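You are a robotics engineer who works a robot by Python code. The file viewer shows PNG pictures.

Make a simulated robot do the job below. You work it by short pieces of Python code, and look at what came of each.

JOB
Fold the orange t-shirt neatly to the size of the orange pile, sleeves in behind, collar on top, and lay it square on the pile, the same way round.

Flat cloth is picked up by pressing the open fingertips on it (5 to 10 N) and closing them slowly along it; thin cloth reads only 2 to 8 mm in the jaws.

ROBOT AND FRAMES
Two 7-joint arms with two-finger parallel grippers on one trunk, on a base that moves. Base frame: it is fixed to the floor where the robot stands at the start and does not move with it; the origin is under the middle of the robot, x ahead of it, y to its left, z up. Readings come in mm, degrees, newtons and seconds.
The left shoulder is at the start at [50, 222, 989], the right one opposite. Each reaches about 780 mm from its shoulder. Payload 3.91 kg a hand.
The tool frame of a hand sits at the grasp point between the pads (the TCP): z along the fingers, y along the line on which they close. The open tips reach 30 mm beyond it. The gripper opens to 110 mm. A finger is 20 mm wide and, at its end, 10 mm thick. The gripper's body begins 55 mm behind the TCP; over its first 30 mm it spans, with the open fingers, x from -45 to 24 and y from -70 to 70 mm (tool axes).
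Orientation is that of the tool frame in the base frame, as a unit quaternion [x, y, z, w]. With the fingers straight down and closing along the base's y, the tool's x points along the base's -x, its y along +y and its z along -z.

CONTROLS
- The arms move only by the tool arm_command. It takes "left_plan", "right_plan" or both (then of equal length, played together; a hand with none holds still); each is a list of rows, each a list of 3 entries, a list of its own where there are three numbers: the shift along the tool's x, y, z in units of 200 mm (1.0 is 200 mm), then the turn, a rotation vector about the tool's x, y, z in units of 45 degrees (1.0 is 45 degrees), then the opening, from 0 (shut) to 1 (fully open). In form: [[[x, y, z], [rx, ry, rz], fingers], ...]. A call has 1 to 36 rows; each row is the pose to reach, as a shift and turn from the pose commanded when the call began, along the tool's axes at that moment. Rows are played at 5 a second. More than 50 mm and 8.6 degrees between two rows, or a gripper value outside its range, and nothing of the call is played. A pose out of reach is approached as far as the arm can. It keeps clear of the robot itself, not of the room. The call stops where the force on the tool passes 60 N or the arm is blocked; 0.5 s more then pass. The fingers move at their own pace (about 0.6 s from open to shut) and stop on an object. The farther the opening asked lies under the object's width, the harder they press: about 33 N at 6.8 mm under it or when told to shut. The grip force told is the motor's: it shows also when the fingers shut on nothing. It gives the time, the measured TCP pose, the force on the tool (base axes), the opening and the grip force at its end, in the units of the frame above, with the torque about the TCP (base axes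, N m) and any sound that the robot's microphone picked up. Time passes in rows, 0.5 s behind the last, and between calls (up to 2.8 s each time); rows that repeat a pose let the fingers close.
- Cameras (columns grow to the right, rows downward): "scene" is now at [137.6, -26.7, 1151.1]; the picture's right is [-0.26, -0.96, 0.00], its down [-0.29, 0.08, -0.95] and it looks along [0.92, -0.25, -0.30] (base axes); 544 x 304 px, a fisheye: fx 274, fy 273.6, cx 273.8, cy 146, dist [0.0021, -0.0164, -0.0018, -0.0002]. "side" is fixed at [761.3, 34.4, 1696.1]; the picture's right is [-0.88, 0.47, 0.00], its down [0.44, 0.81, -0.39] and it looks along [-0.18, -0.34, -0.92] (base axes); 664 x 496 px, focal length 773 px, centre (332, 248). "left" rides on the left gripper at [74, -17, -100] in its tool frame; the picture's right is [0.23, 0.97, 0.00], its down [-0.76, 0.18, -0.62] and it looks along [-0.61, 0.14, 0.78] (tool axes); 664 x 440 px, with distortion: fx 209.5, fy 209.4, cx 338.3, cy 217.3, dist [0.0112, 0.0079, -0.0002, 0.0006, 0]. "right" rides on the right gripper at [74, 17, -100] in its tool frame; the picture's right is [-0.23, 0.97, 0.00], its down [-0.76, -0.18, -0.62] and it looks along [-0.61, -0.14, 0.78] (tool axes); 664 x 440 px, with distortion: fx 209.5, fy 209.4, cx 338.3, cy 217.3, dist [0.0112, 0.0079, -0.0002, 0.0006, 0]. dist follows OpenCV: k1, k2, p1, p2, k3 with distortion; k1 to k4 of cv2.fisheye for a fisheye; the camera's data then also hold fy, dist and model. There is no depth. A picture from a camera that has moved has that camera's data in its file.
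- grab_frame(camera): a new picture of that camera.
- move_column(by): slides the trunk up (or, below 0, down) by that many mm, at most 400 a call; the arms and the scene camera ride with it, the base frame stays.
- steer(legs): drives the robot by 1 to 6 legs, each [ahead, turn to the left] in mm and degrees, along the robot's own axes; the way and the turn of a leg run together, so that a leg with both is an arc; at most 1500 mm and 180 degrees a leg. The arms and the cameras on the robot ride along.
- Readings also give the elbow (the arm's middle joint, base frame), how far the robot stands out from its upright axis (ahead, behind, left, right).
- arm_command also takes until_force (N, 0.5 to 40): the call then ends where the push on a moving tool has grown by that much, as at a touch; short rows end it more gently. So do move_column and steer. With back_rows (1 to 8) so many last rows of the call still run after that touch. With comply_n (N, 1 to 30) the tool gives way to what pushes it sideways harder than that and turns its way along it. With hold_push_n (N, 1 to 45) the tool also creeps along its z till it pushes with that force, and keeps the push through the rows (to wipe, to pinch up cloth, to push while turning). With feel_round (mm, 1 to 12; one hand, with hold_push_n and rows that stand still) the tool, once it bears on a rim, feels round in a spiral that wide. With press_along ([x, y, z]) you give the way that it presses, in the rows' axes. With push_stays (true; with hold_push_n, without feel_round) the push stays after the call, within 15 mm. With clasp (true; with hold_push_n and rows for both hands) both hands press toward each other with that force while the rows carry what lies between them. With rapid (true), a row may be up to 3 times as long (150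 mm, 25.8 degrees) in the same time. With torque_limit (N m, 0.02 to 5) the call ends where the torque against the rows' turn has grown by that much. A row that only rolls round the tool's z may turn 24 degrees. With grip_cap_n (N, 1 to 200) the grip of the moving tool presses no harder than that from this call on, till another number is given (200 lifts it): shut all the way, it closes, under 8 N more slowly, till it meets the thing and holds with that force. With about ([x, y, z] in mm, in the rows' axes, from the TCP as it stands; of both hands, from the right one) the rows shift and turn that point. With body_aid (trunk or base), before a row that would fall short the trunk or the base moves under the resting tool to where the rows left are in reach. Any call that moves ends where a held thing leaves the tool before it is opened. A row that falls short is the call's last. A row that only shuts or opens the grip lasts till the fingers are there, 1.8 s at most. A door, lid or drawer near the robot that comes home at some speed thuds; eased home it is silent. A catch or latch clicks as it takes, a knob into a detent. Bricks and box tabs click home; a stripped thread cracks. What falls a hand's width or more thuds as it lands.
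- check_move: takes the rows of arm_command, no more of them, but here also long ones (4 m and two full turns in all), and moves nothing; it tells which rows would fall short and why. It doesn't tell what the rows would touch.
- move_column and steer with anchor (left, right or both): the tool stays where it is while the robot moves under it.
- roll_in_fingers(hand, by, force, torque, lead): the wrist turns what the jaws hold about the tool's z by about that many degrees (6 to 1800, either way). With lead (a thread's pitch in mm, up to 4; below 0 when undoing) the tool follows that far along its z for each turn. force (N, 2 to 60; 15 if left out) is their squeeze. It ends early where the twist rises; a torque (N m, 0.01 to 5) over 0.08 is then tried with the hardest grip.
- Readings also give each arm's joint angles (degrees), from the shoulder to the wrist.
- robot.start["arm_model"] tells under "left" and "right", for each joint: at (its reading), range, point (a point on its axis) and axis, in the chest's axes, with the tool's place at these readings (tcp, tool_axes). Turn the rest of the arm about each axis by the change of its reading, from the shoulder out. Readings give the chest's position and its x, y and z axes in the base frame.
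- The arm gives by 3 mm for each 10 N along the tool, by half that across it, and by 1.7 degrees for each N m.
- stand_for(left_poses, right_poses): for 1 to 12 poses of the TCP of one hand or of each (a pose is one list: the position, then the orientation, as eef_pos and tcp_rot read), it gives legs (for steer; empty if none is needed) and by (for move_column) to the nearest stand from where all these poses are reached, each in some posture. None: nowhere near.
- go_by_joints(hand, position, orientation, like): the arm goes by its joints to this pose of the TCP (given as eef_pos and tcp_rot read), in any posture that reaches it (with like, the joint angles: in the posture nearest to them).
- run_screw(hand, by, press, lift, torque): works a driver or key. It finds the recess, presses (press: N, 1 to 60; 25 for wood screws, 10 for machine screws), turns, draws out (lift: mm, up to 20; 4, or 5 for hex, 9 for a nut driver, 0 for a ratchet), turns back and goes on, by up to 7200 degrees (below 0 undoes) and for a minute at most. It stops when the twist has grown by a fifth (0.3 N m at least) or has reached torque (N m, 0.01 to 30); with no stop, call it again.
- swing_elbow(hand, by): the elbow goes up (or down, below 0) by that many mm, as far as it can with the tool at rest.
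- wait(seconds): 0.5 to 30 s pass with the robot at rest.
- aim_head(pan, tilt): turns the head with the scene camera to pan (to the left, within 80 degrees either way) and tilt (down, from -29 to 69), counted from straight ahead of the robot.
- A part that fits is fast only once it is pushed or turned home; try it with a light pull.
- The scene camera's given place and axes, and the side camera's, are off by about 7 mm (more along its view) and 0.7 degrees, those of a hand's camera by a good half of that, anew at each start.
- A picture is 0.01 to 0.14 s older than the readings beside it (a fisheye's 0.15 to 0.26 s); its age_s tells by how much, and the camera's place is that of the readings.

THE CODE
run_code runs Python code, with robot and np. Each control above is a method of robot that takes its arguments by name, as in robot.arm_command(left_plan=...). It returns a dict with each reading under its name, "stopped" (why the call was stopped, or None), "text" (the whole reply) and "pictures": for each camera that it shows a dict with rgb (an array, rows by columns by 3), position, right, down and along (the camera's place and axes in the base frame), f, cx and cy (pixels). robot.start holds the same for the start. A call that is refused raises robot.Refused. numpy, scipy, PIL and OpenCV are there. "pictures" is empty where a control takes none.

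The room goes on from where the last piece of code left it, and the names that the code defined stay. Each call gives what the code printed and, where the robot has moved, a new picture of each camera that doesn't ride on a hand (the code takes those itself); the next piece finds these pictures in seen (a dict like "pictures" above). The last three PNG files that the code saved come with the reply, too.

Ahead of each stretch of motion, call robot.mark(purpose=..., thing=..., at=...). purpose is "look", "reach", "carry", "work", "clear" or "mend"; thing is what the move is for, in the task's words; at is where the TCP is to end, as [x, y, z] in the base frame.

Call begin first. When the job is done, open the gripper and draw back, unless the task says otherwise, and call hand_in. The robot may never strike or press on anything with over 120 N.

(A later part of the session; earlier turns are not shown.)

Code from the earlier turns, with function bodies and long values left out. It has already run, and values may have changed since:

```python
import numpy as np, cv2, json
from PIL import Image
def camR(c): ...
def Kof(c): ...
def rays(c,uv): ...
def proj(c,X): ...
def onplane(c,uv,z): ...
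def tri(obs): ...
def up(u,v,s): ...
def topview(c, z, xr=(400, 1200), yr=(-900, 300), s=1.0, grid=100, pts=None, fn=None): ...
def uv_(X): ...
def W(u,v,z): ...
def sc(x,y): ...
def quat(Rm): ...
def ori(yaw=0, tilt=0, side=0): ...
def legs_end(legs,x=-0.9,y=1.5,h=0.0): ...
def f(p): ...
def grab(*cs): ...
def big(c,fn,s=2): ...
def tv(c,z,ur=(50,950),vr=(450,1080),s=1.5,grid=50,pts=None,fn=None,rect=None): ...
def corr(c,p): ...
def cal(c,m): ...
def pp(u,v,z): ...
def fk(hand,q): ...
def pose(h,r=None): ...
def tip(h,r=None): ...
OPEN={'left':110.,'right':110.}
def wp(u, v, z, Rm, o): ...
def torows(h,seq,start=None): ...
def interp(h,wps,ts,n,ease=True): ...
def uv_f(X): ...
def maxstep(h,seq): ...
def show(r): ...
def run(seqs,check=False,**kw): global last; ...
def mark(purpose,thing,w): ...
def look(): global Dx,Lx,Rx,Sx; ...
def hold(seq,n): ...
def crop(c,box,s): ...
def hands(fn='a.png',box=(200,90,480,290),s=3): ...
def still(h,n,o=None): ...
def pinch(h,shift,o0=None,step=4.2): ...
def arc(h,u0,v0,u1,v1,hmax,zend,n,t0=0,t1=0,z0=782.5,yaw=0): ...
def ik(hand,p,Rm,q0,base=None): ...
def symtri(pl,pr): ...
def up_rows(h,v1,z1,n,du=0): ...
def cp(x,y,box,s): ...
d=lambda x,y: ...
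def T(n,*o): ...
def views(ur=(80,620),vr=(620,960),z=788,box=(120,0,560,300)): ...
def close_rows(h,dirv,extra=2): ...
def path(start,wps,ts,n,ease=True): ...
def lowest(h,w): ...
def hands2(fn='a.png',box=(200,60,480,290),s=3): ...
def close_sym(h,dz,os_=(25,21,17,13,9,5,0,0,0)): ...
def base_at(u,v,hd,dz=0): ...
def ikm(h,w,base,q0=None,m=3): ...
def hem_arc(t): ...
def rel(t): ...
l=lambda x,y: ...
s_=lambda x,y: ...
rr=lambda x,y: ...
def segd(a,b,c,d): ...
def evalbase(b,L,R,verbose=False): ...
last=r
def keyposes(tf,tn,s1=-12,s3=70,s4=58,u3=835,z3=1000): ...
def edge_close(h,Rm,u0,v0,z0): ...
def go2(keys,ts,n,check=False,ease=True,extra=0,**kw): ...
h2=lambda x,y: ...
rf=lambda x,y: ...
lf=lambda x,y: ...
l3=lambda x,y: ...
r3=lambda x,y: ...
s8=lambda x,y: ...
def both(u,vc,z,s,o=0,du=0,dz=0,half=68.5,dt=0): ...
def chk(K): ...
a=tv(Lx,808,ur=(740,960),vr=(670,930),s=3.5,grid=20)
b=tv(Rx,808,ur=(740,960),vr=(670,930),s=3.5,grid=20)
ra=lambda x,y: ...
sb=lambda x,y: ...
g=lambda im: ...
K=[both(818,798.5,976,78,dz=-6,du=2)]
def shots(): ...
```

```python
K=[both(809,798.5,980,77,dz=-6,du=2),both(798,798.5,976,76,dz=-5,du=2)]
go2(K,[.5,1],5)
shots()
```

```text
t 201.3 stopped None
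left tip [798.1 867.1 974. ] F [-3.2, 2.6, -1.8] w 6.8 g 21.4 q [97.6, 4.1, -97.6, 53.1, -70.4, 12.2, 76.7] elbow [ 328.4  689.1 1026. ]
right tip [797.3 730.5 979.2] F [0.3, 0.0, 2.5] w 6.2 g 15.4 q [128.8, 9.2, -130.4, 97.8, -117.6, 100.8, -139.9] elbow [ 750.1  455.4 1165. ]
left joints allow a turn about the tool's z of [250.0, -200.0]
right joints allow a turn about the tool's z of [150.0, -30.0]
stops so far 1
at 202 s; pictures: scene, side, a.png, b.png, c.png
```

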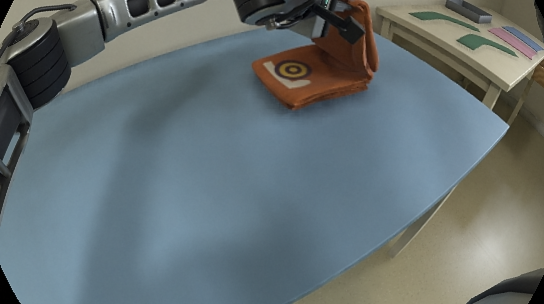

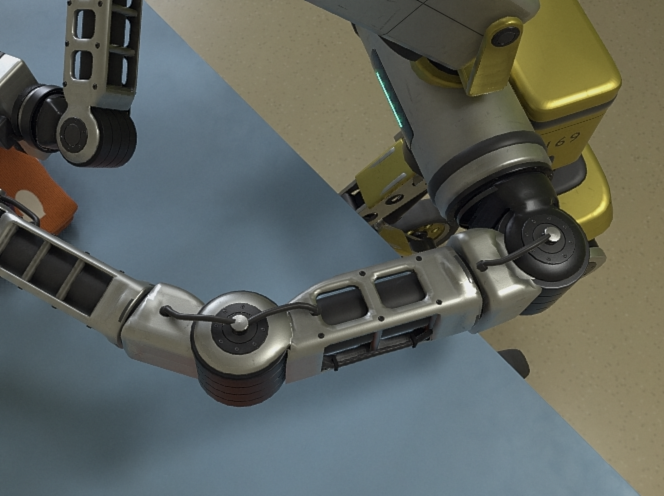

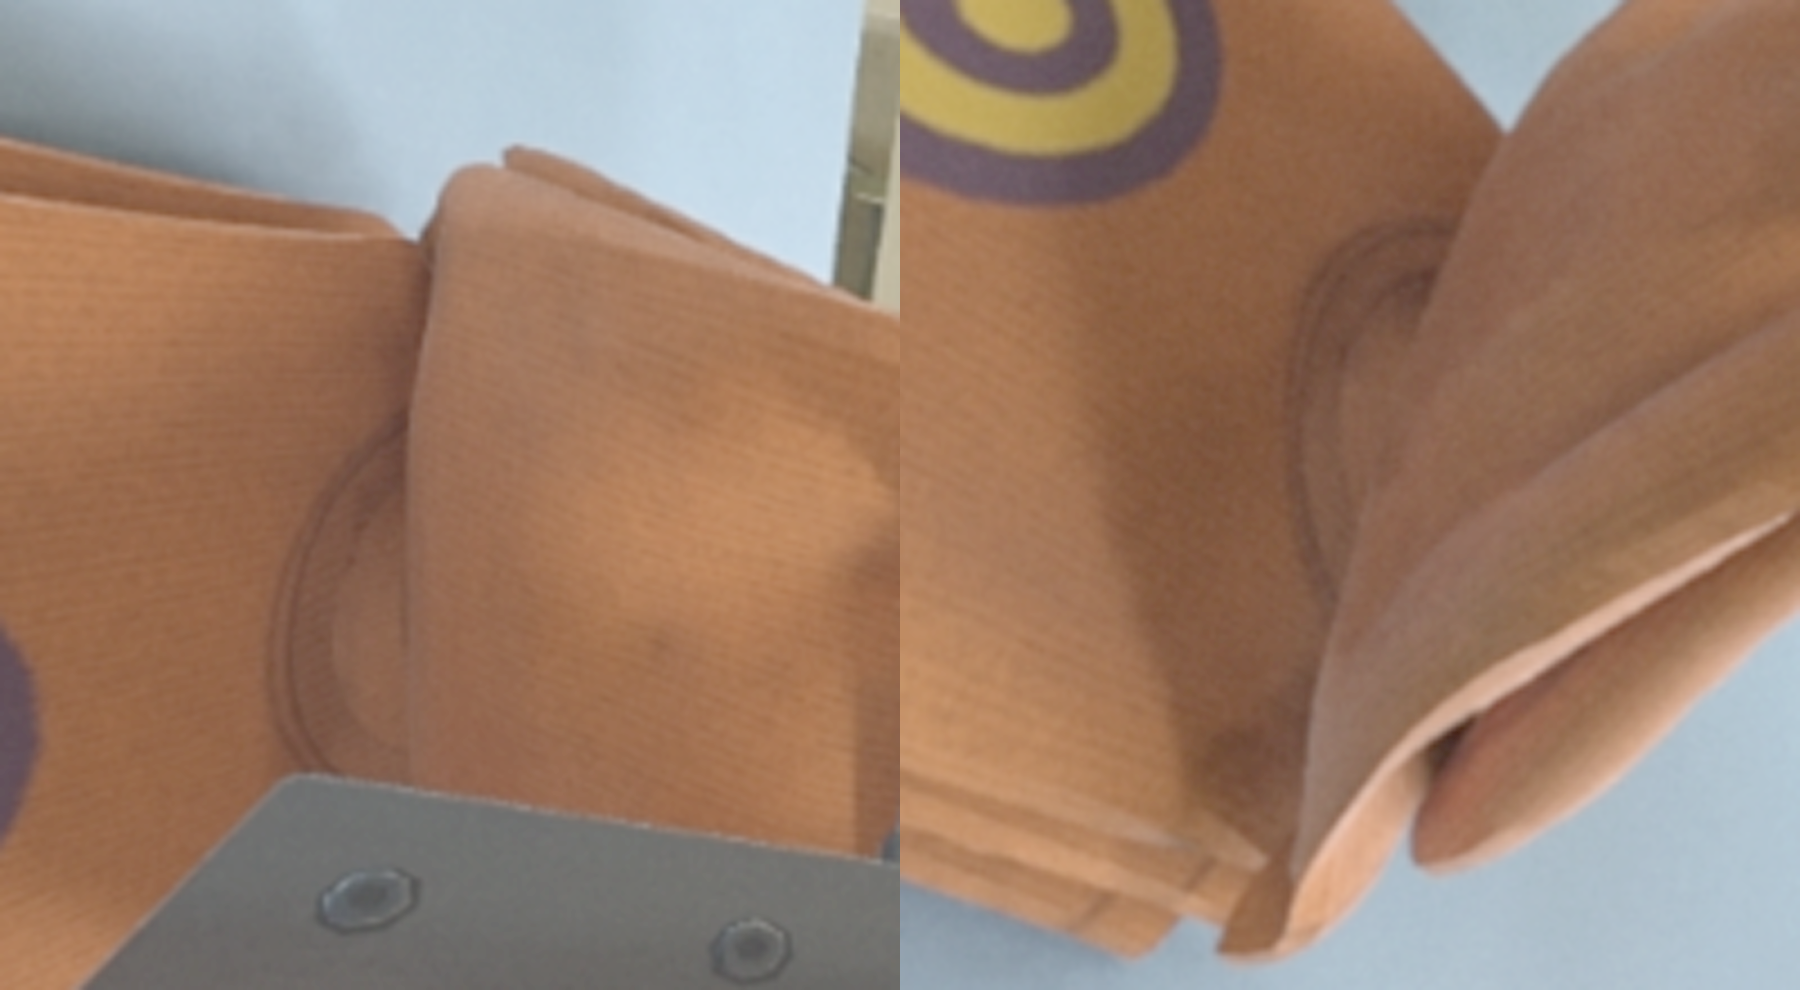

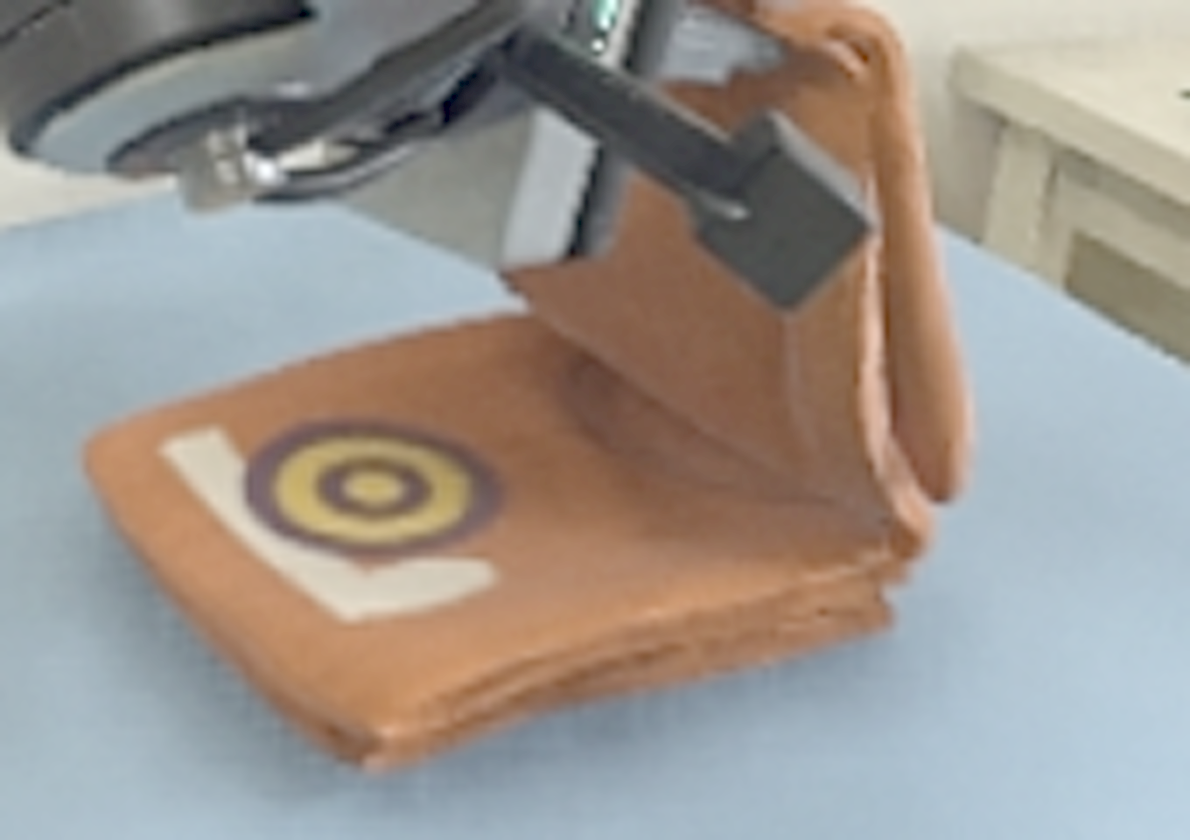

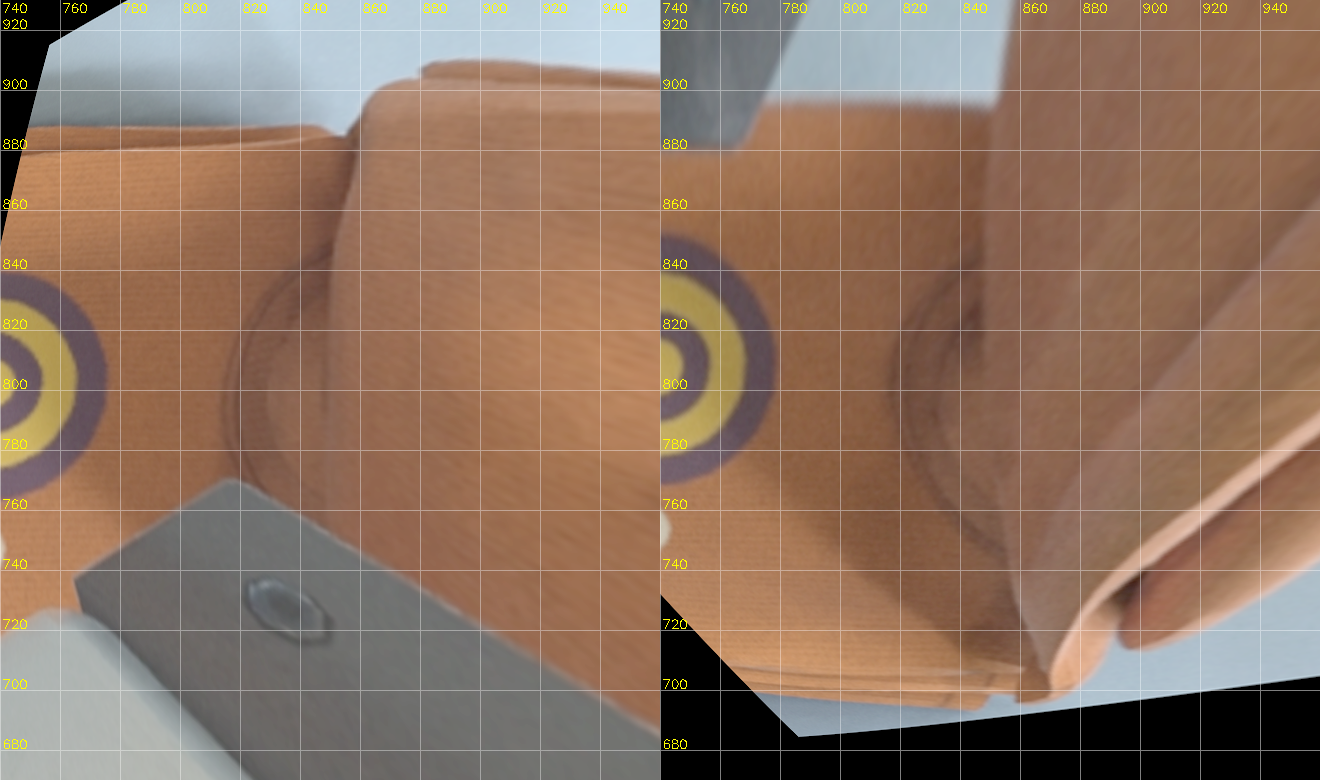

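```python
K=[both(776,798.3,951,74,dz=-4,du=3),both(745,798,922,70,dz=-3,du=4),both(716,798,888,66,dz=-2,du=5)]
mark('carry','folded orange t-shirt',both(686,798,838,58)[0])
go2(K,[.28,.63,1],10,check=True)
go2(K,[.28,.63,1],10)
def shots(z=825):
    look()
    Image.fromarray(np.hstack([crop(Lx,(100,0,500,330),2.4),crop(Rx,(220,0,620,330),2.4)[::-1,::-1]])).save('a.png');Image.fromarray(g(crop(Sx,(220,0,410,130),7))).save('b.png')
    a=tv(Lx,z,ur=(640,940),vr=(670,930),s=3,grid=20);b=tv(Rx,z,ur=(640,940),vr=(670,930),s=3,grid=20)
    Image.fromarray(g(np.hstack([a,b]))).save('c.png')
shots(812)
```

```text
left 10 [14.6  1.4]
right 10 [15.   1.4]
every row is in reach
t 204.1 stopped None
left tip [718.8 865.4 886.9] F [-3.6, 2.3, 0.2] w 6.8 g 21.4 q [107.4, 13.8, -122.7, 73.0, -74.3, 2.7, 92.9] elbow [ 273.7  696.9 1066. ]
right tip [713.7 728.5 888.6] F [0.8, -0.6, 2.3] w 6.2 g 15.8 q [118.3, 0.1, -124.7, 95.4, -111.3, 103.3, -127.3] elbow [ 715.5  500.5 1120. ]
left joints allow a turn about the tool's z of [270.0, -310.0]
right joints allow a turn about the tool's z of [150.0, -40.0]
stops so far 1
at 204 s; pictures: scene, side, a.png, b.png, c.png
```

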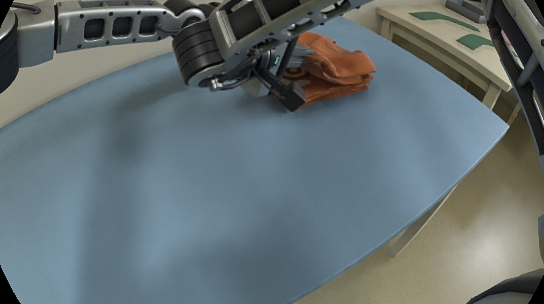

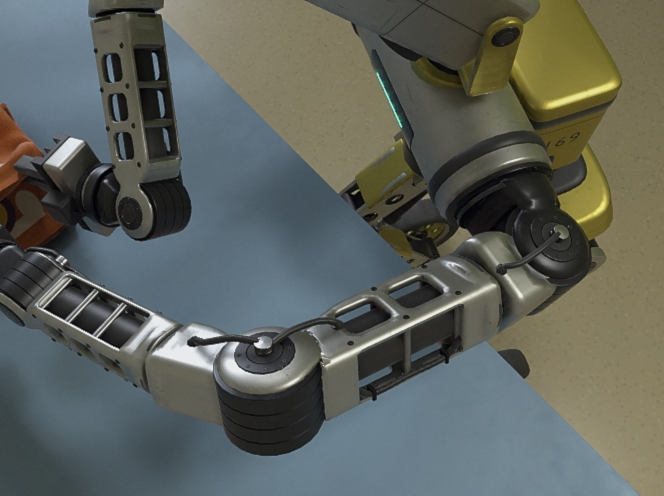

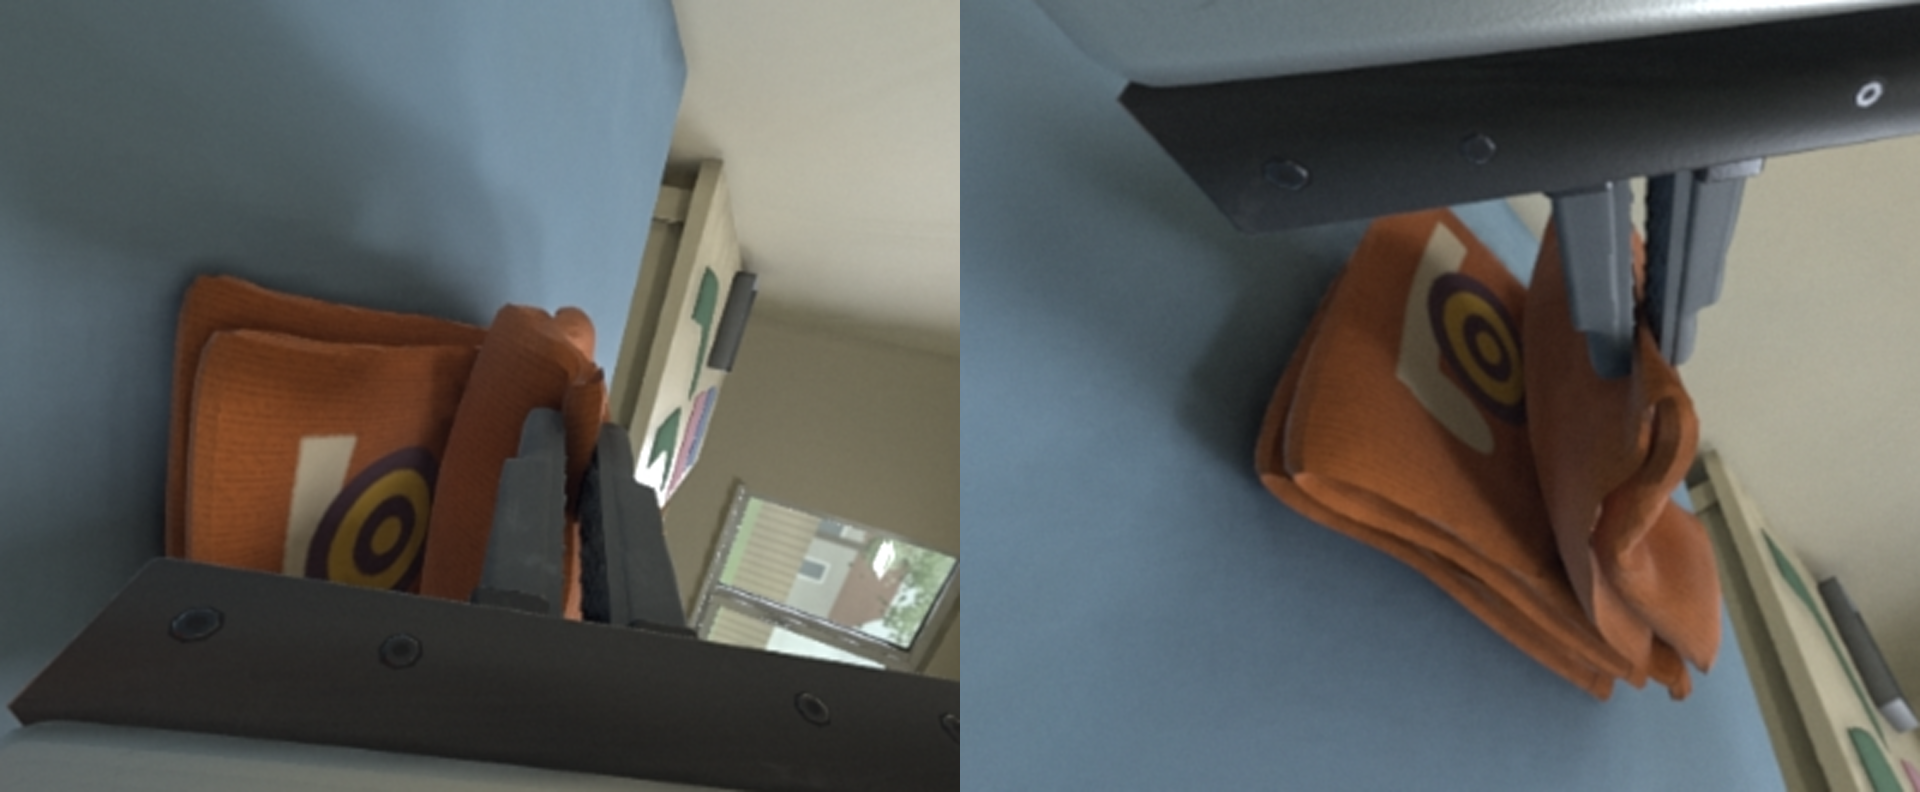

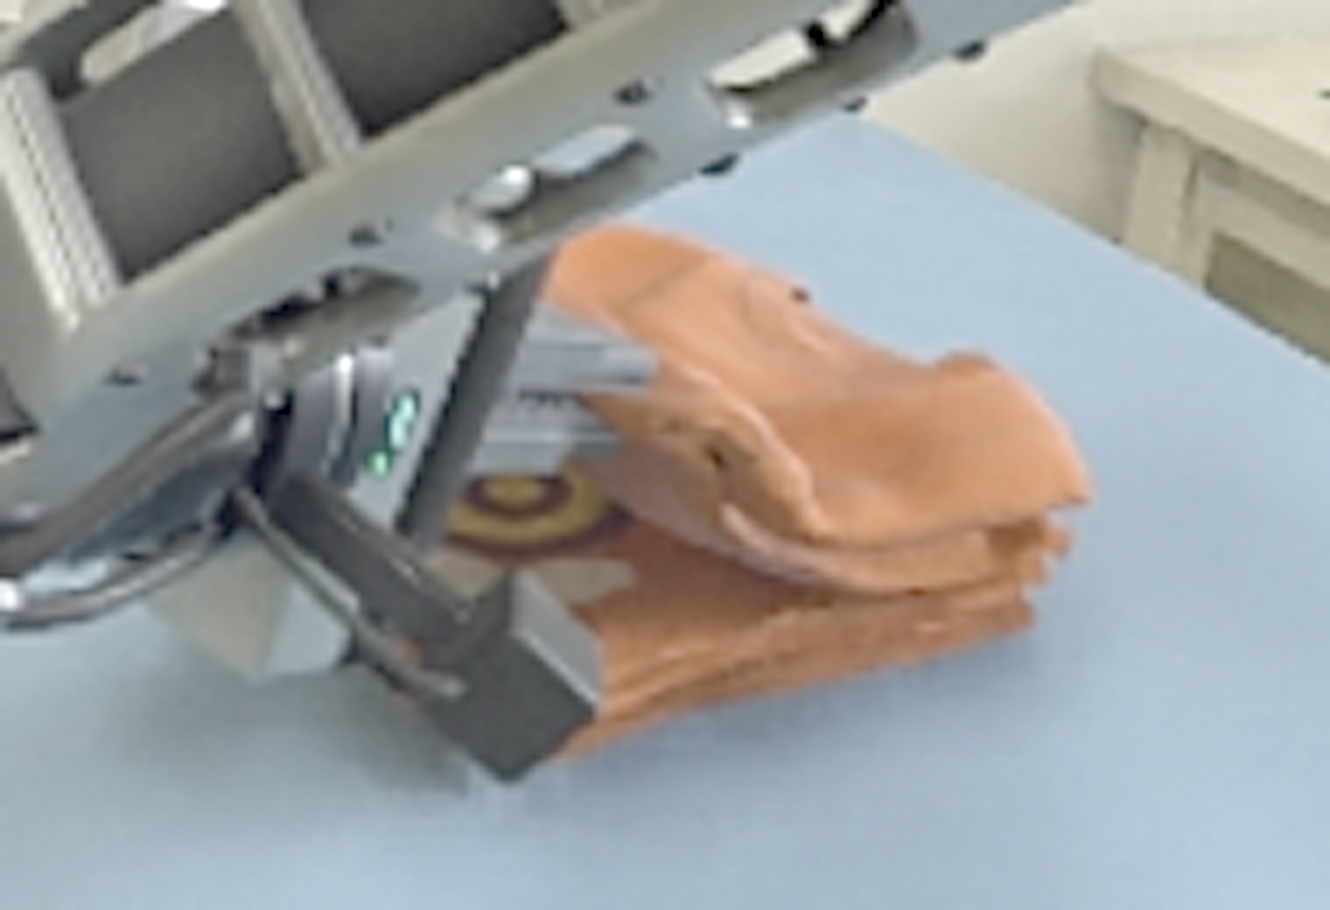

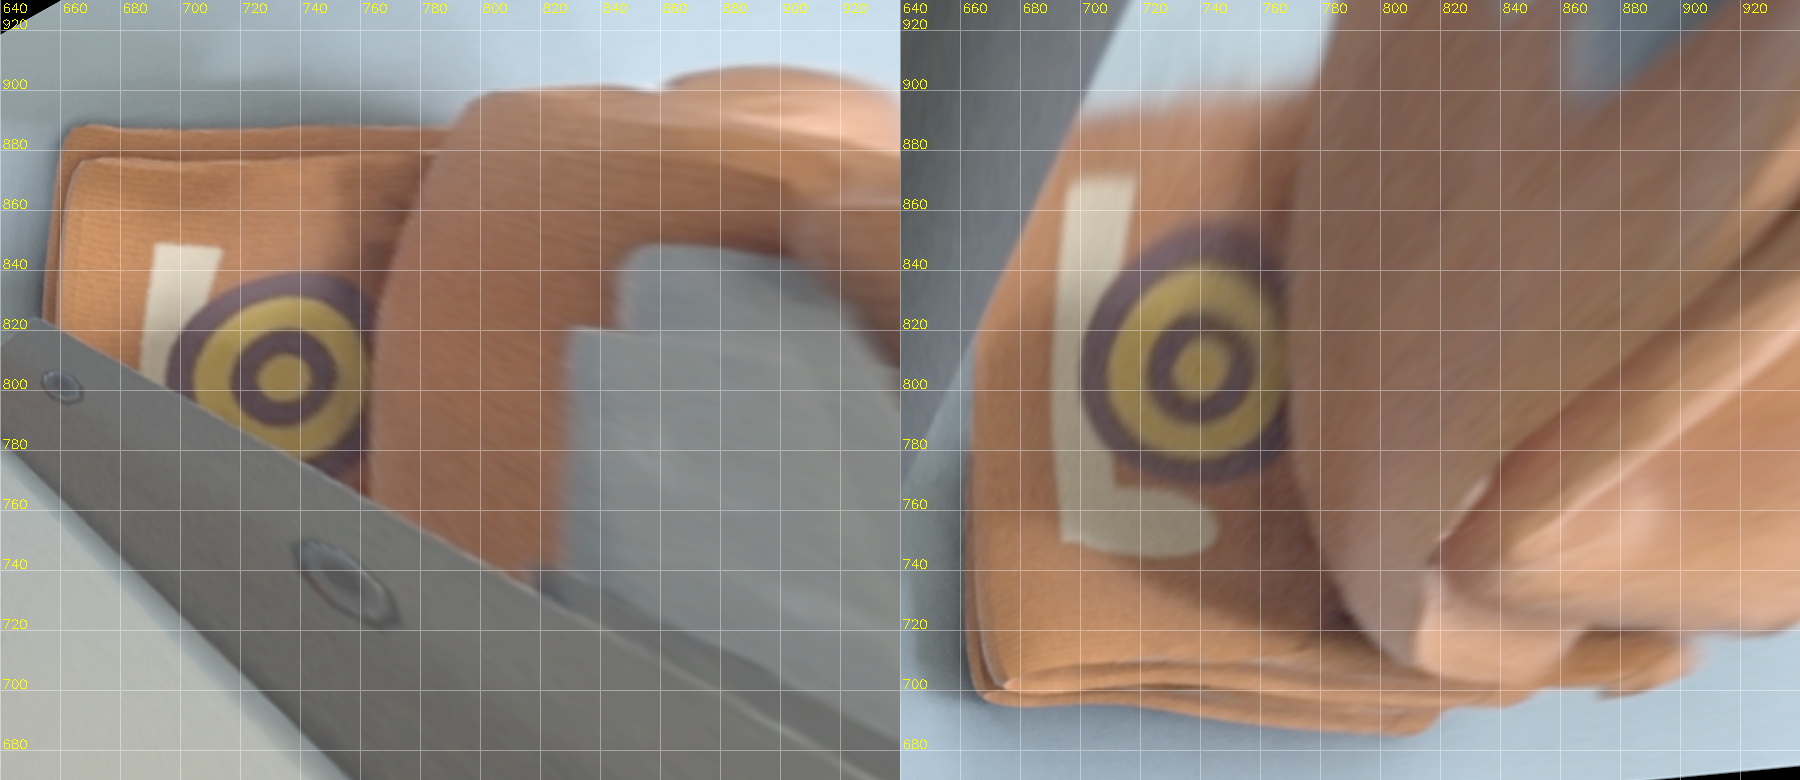

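```python
ra=lambda x,y:cp(1919-x,791-y,(220,0,0,0),2.4)
la=lambda x,y:cp(x,y,(100,0,0,0),2.4)
sb=lambda x,y:cp(x,y,(220,0,0,0),7)
T('near sh',(Rx,ra(1705,672)),(Sx,sb(1090,499)))
T('near hem',(Rx,ra(1683,697)),(Sx,sb(1065,548)))
T('pile sh',(Rx,ra(1640,687)),(Sx,sb(1047,580)))
T('pile sh low',(Rx,ra(1608,698)),(Sx,sb(1032,625)))
T('fold apex near',(Rx,ra(1665,395)),(Sx,sb(715,440)))
for z in (825,835,845): print(z,uv_(onplane(Sx,[sb(965,352),sb(800,290),sb(620,228),sb(880,358)],z)))
Image.fromarray(np.hstack([g(crop(Lx,(280,100,380,240),7)),g(crop(Rx,(280,20,400,220),4.9)[::-1,::-1])])).save('a.png')
Image.fromarray(g(crop(Dx,(0,70,130,290),5))).save('b.png')
```

```text
near sh [872.1 699.8 831.6] [1.0, 1.0]
near hem [850.9 688.6 826.6] [0.7, 0.7]
pile sh [863. 702. 804.] [0.6, 0.6]
pile sh low [861.3 702.7 788.4] [0.2, 0.2]
fold apex near [721.  704.2 887.6] [5.4, 5.4]
825 [[917.2 801.7 825. ]
 [895.1 865.2 825. ]
 [868.8 940.3 825. ]
 [884.6 809.8 825. ]]
835 [[901.  787.  835. ]
 [879.6 848.2 835. ]
 [854.3 920.6 835. ]
 [869.6 794.7 835. ]]
845 [[884.8 772.2 845. ]
 [864.2 831.2 845. ]
 [839.8 900.9 845. ]
 [854.5 779.7 845. ]]
at 204 s; pictures: a.png, b.png
```

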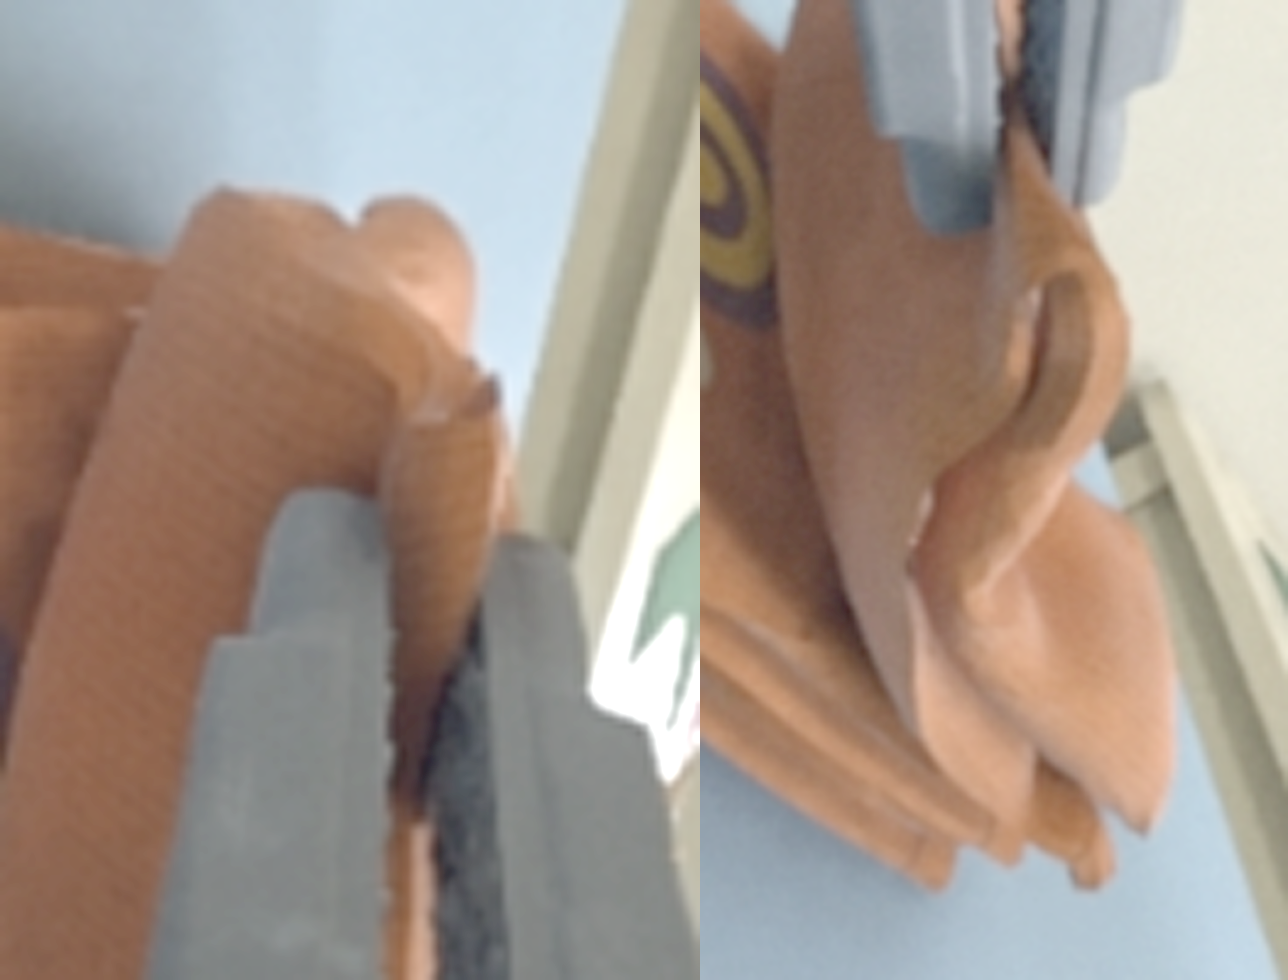

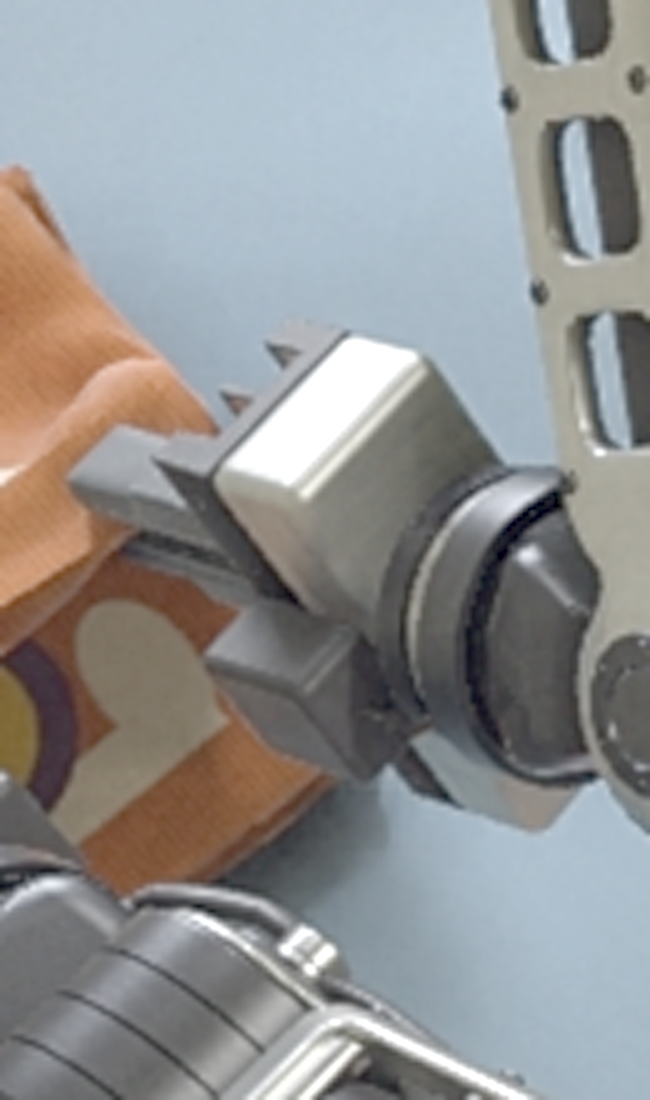

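```python
K=[both(691,798,860,62,dz=-1,du=4),both(675,798,836,58,dz=0,du=3)]
go2(K,[.52,1],7,check=True)
go2(K,[.52,1],7)
shots(825)
Image.fromarray(g(crop(Dx,(0,70,160,320),4))).save('c.png')
```

```text
left 7 [11.6  1.4]
right 7 [11.4  1.5]
every row is in reach
t 206.1 stopped None
left tip [676.9 867.7 836. ] F [-3.1, 1.3, 0.6] w 6.8 g 21.2 q [106.6, 18.0, -125.7, 77.6, -75.8, 5.8, 89.9] elbow [ 252.3  701.9 1060. ]
right tip [672.9 728.9 836.1] F [0.6, -0.6, 2.4] w 6.1 g 15.3 q [112.3, -3.0, -122.0, 92.8, -109.4, 100.6, -122.1] elbow [ 704.9  516.4 1092. ]
left joints allow a turn about the tool's z of [270.0, -230.0]
right joints allow a turn about the tool's z of [160.0, -50.0]
stops so far 1
at 206 s; pictures: scene, side, a.png, b.png, c.png
```

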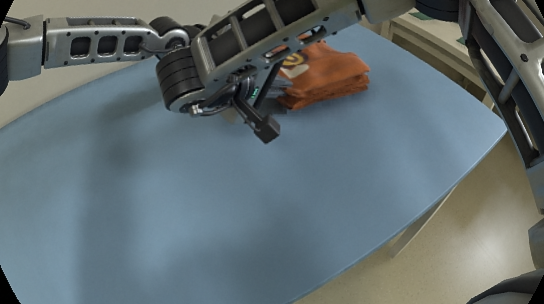

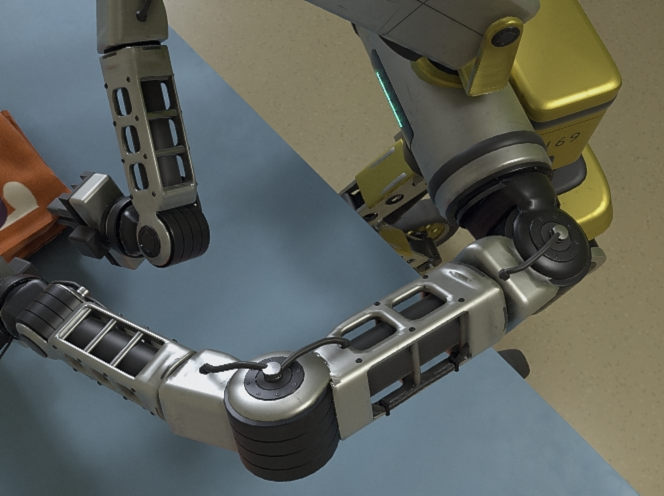

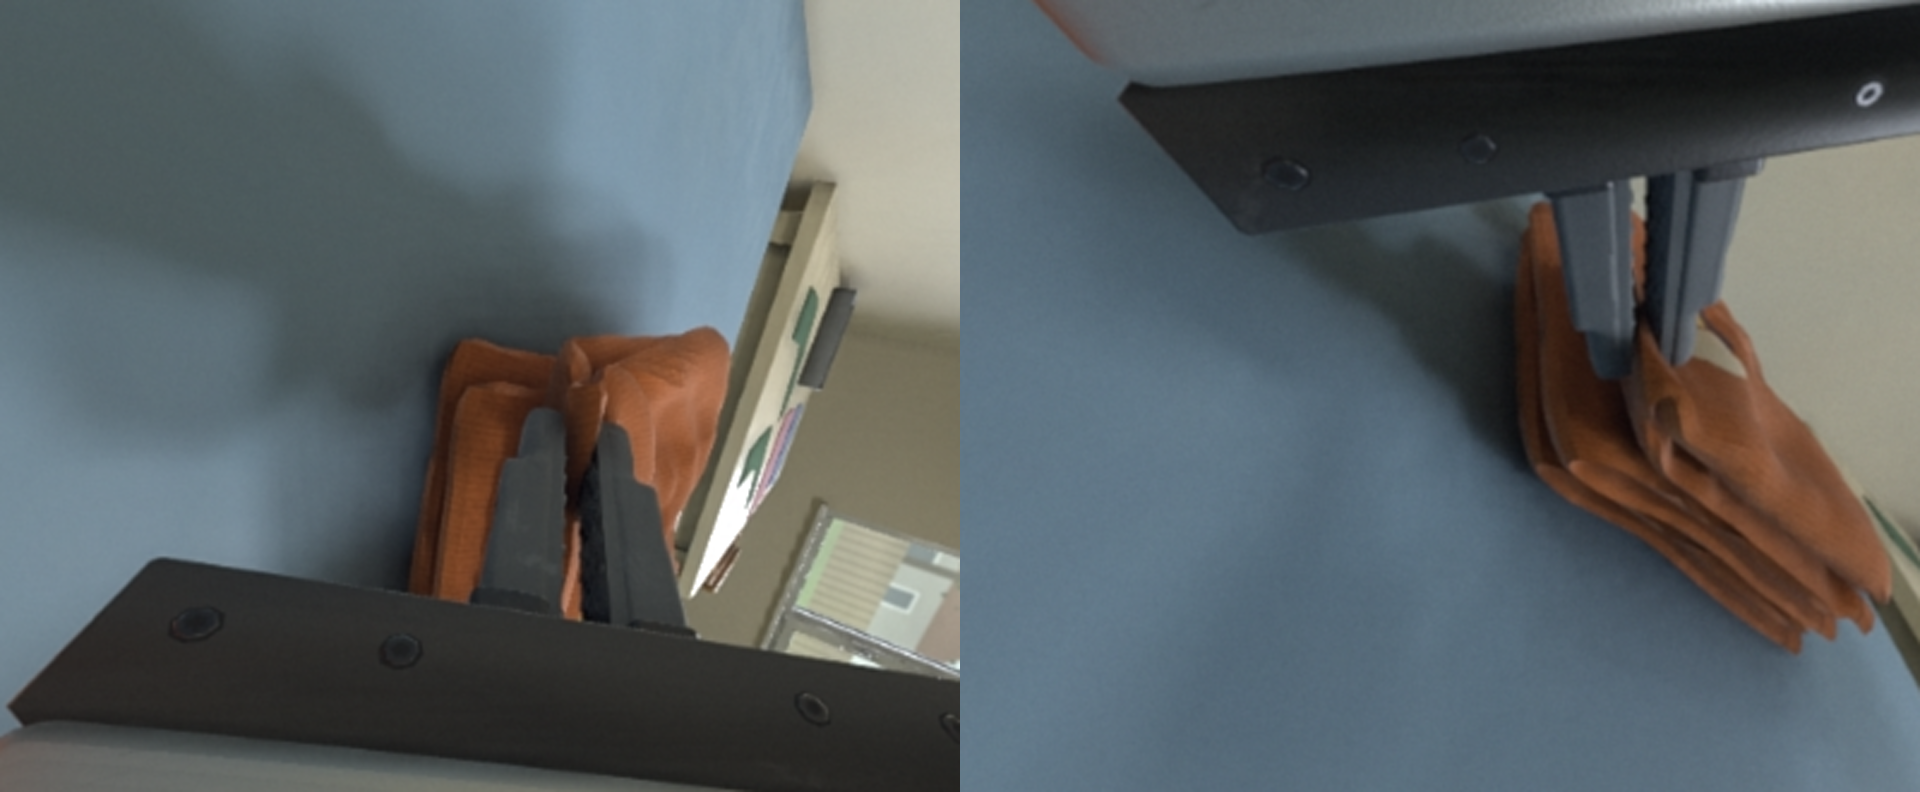

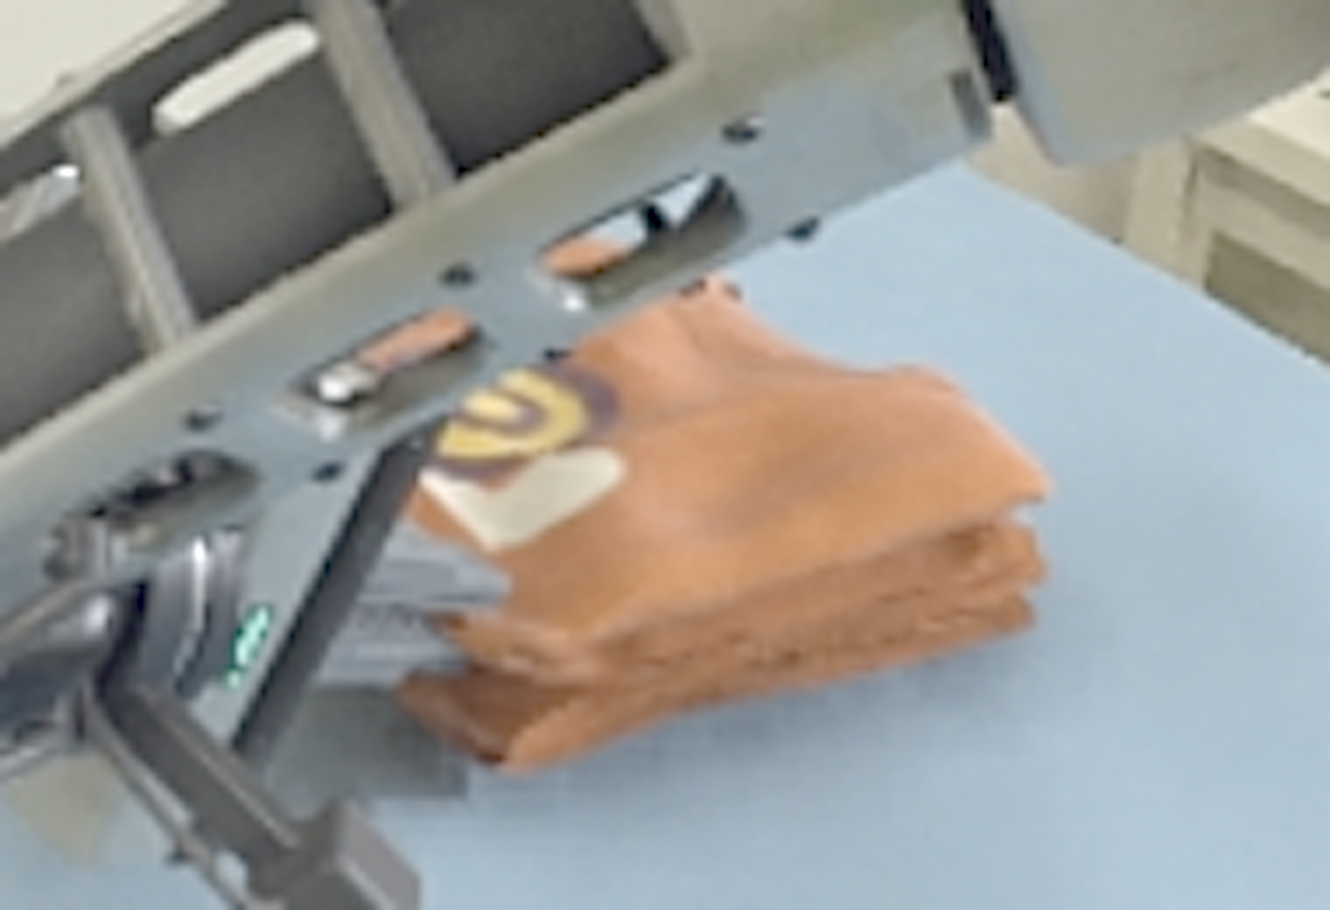

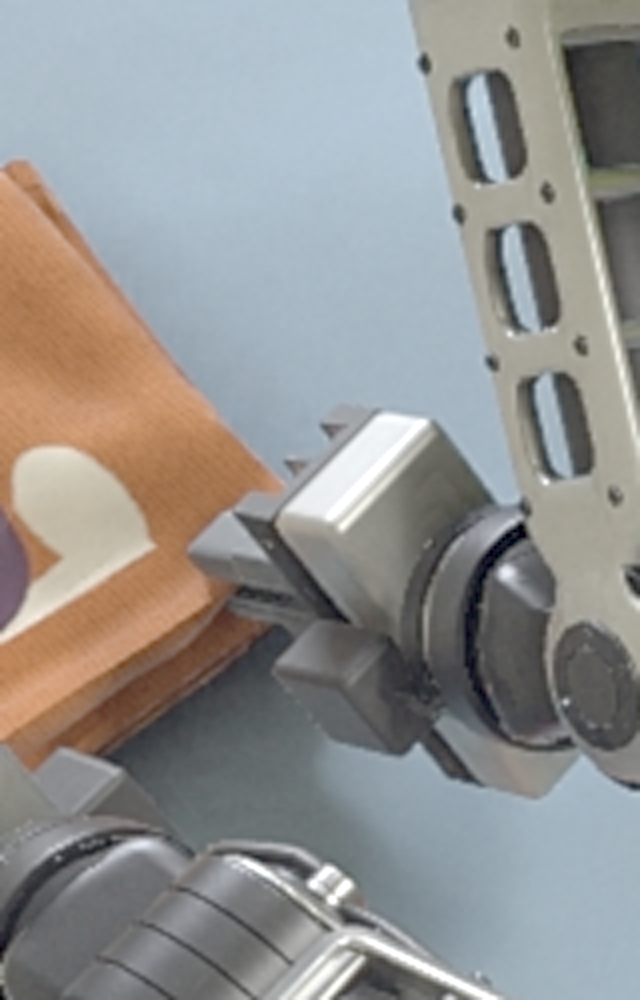

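```python
dc=lambda x,y:cp(x,y,(0,70,0,0),4)
T('near sh',(Rx,ra(1885,600)),(Sx,sb(1048,492)))
T('near hem',(Rx,ra(1870,630)),(Sx,sb(1030,545)))
T('pile sh',(Rx,ra(1830,638)),(Sx,sb(1045,578)))
T('print corner',(Dx,dc(155,547)),(Sx,sb(495,550)))
T('pile near corner',(Rx,ra(1575,465)),(Sx,sb(520,745)))
T('fold near corner',(Rx,ra(1665,440)),(Sx,sb(540,665)))
T('far neck',(Rx,ra(1715,303)),(Sx,sb(715,278)))
tv(Dx,830,ur=(620,900),vr=(670,930),s=4,grid=20,fn='c.png')
Image.fromarray(np.hstack([g(crop(Lx,(260,115,420,275),6)),g(crop(Rx,(220,40,400,220),960/180)[::-1,::-1])])).save('a.png')
for z in (830,840,850,860): print(z,uv_(onplane(Lx,[la(712,327),la(570,338),la(600,375)],z)))
```

```text
near sh [857.4 704.3 835.3] [0.7, 0.7]
near hem [841.7 693.5 826.3] [1.4, 1.4]
pile sh [864.6 704.  803. ] [0.7, 0.7]
print corner [690.2 744.6 838.8] [1.0, 1.0]
pile near corner [676.6 706.1 805.3] [0.8, 0.8]
fold near corner [677.8 698.8 833.3] [2.3, 2.3]
far neck [837.5 877.8 839.7] [21.8, 21.8]
830 [[812.  912.6 830. ]
 [669.1 895.1 830. ]
 [693.3 886.2 830. ]]
840 [[771.8 910.4 840. ]
 [650.4 895.5 840. ]
 [670.9 887.9 840. ]]
850 [[731.6 908.1 850. ]
 [631.7 895.9 850. ]
 [648.6 889.7 850. ]]
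860 [[691.4 905.9 860. ]
 [613.  896.3 860. ]
 [626.2 891.4 860. ]]
at 206 s; pictures: c.png, a.png
```

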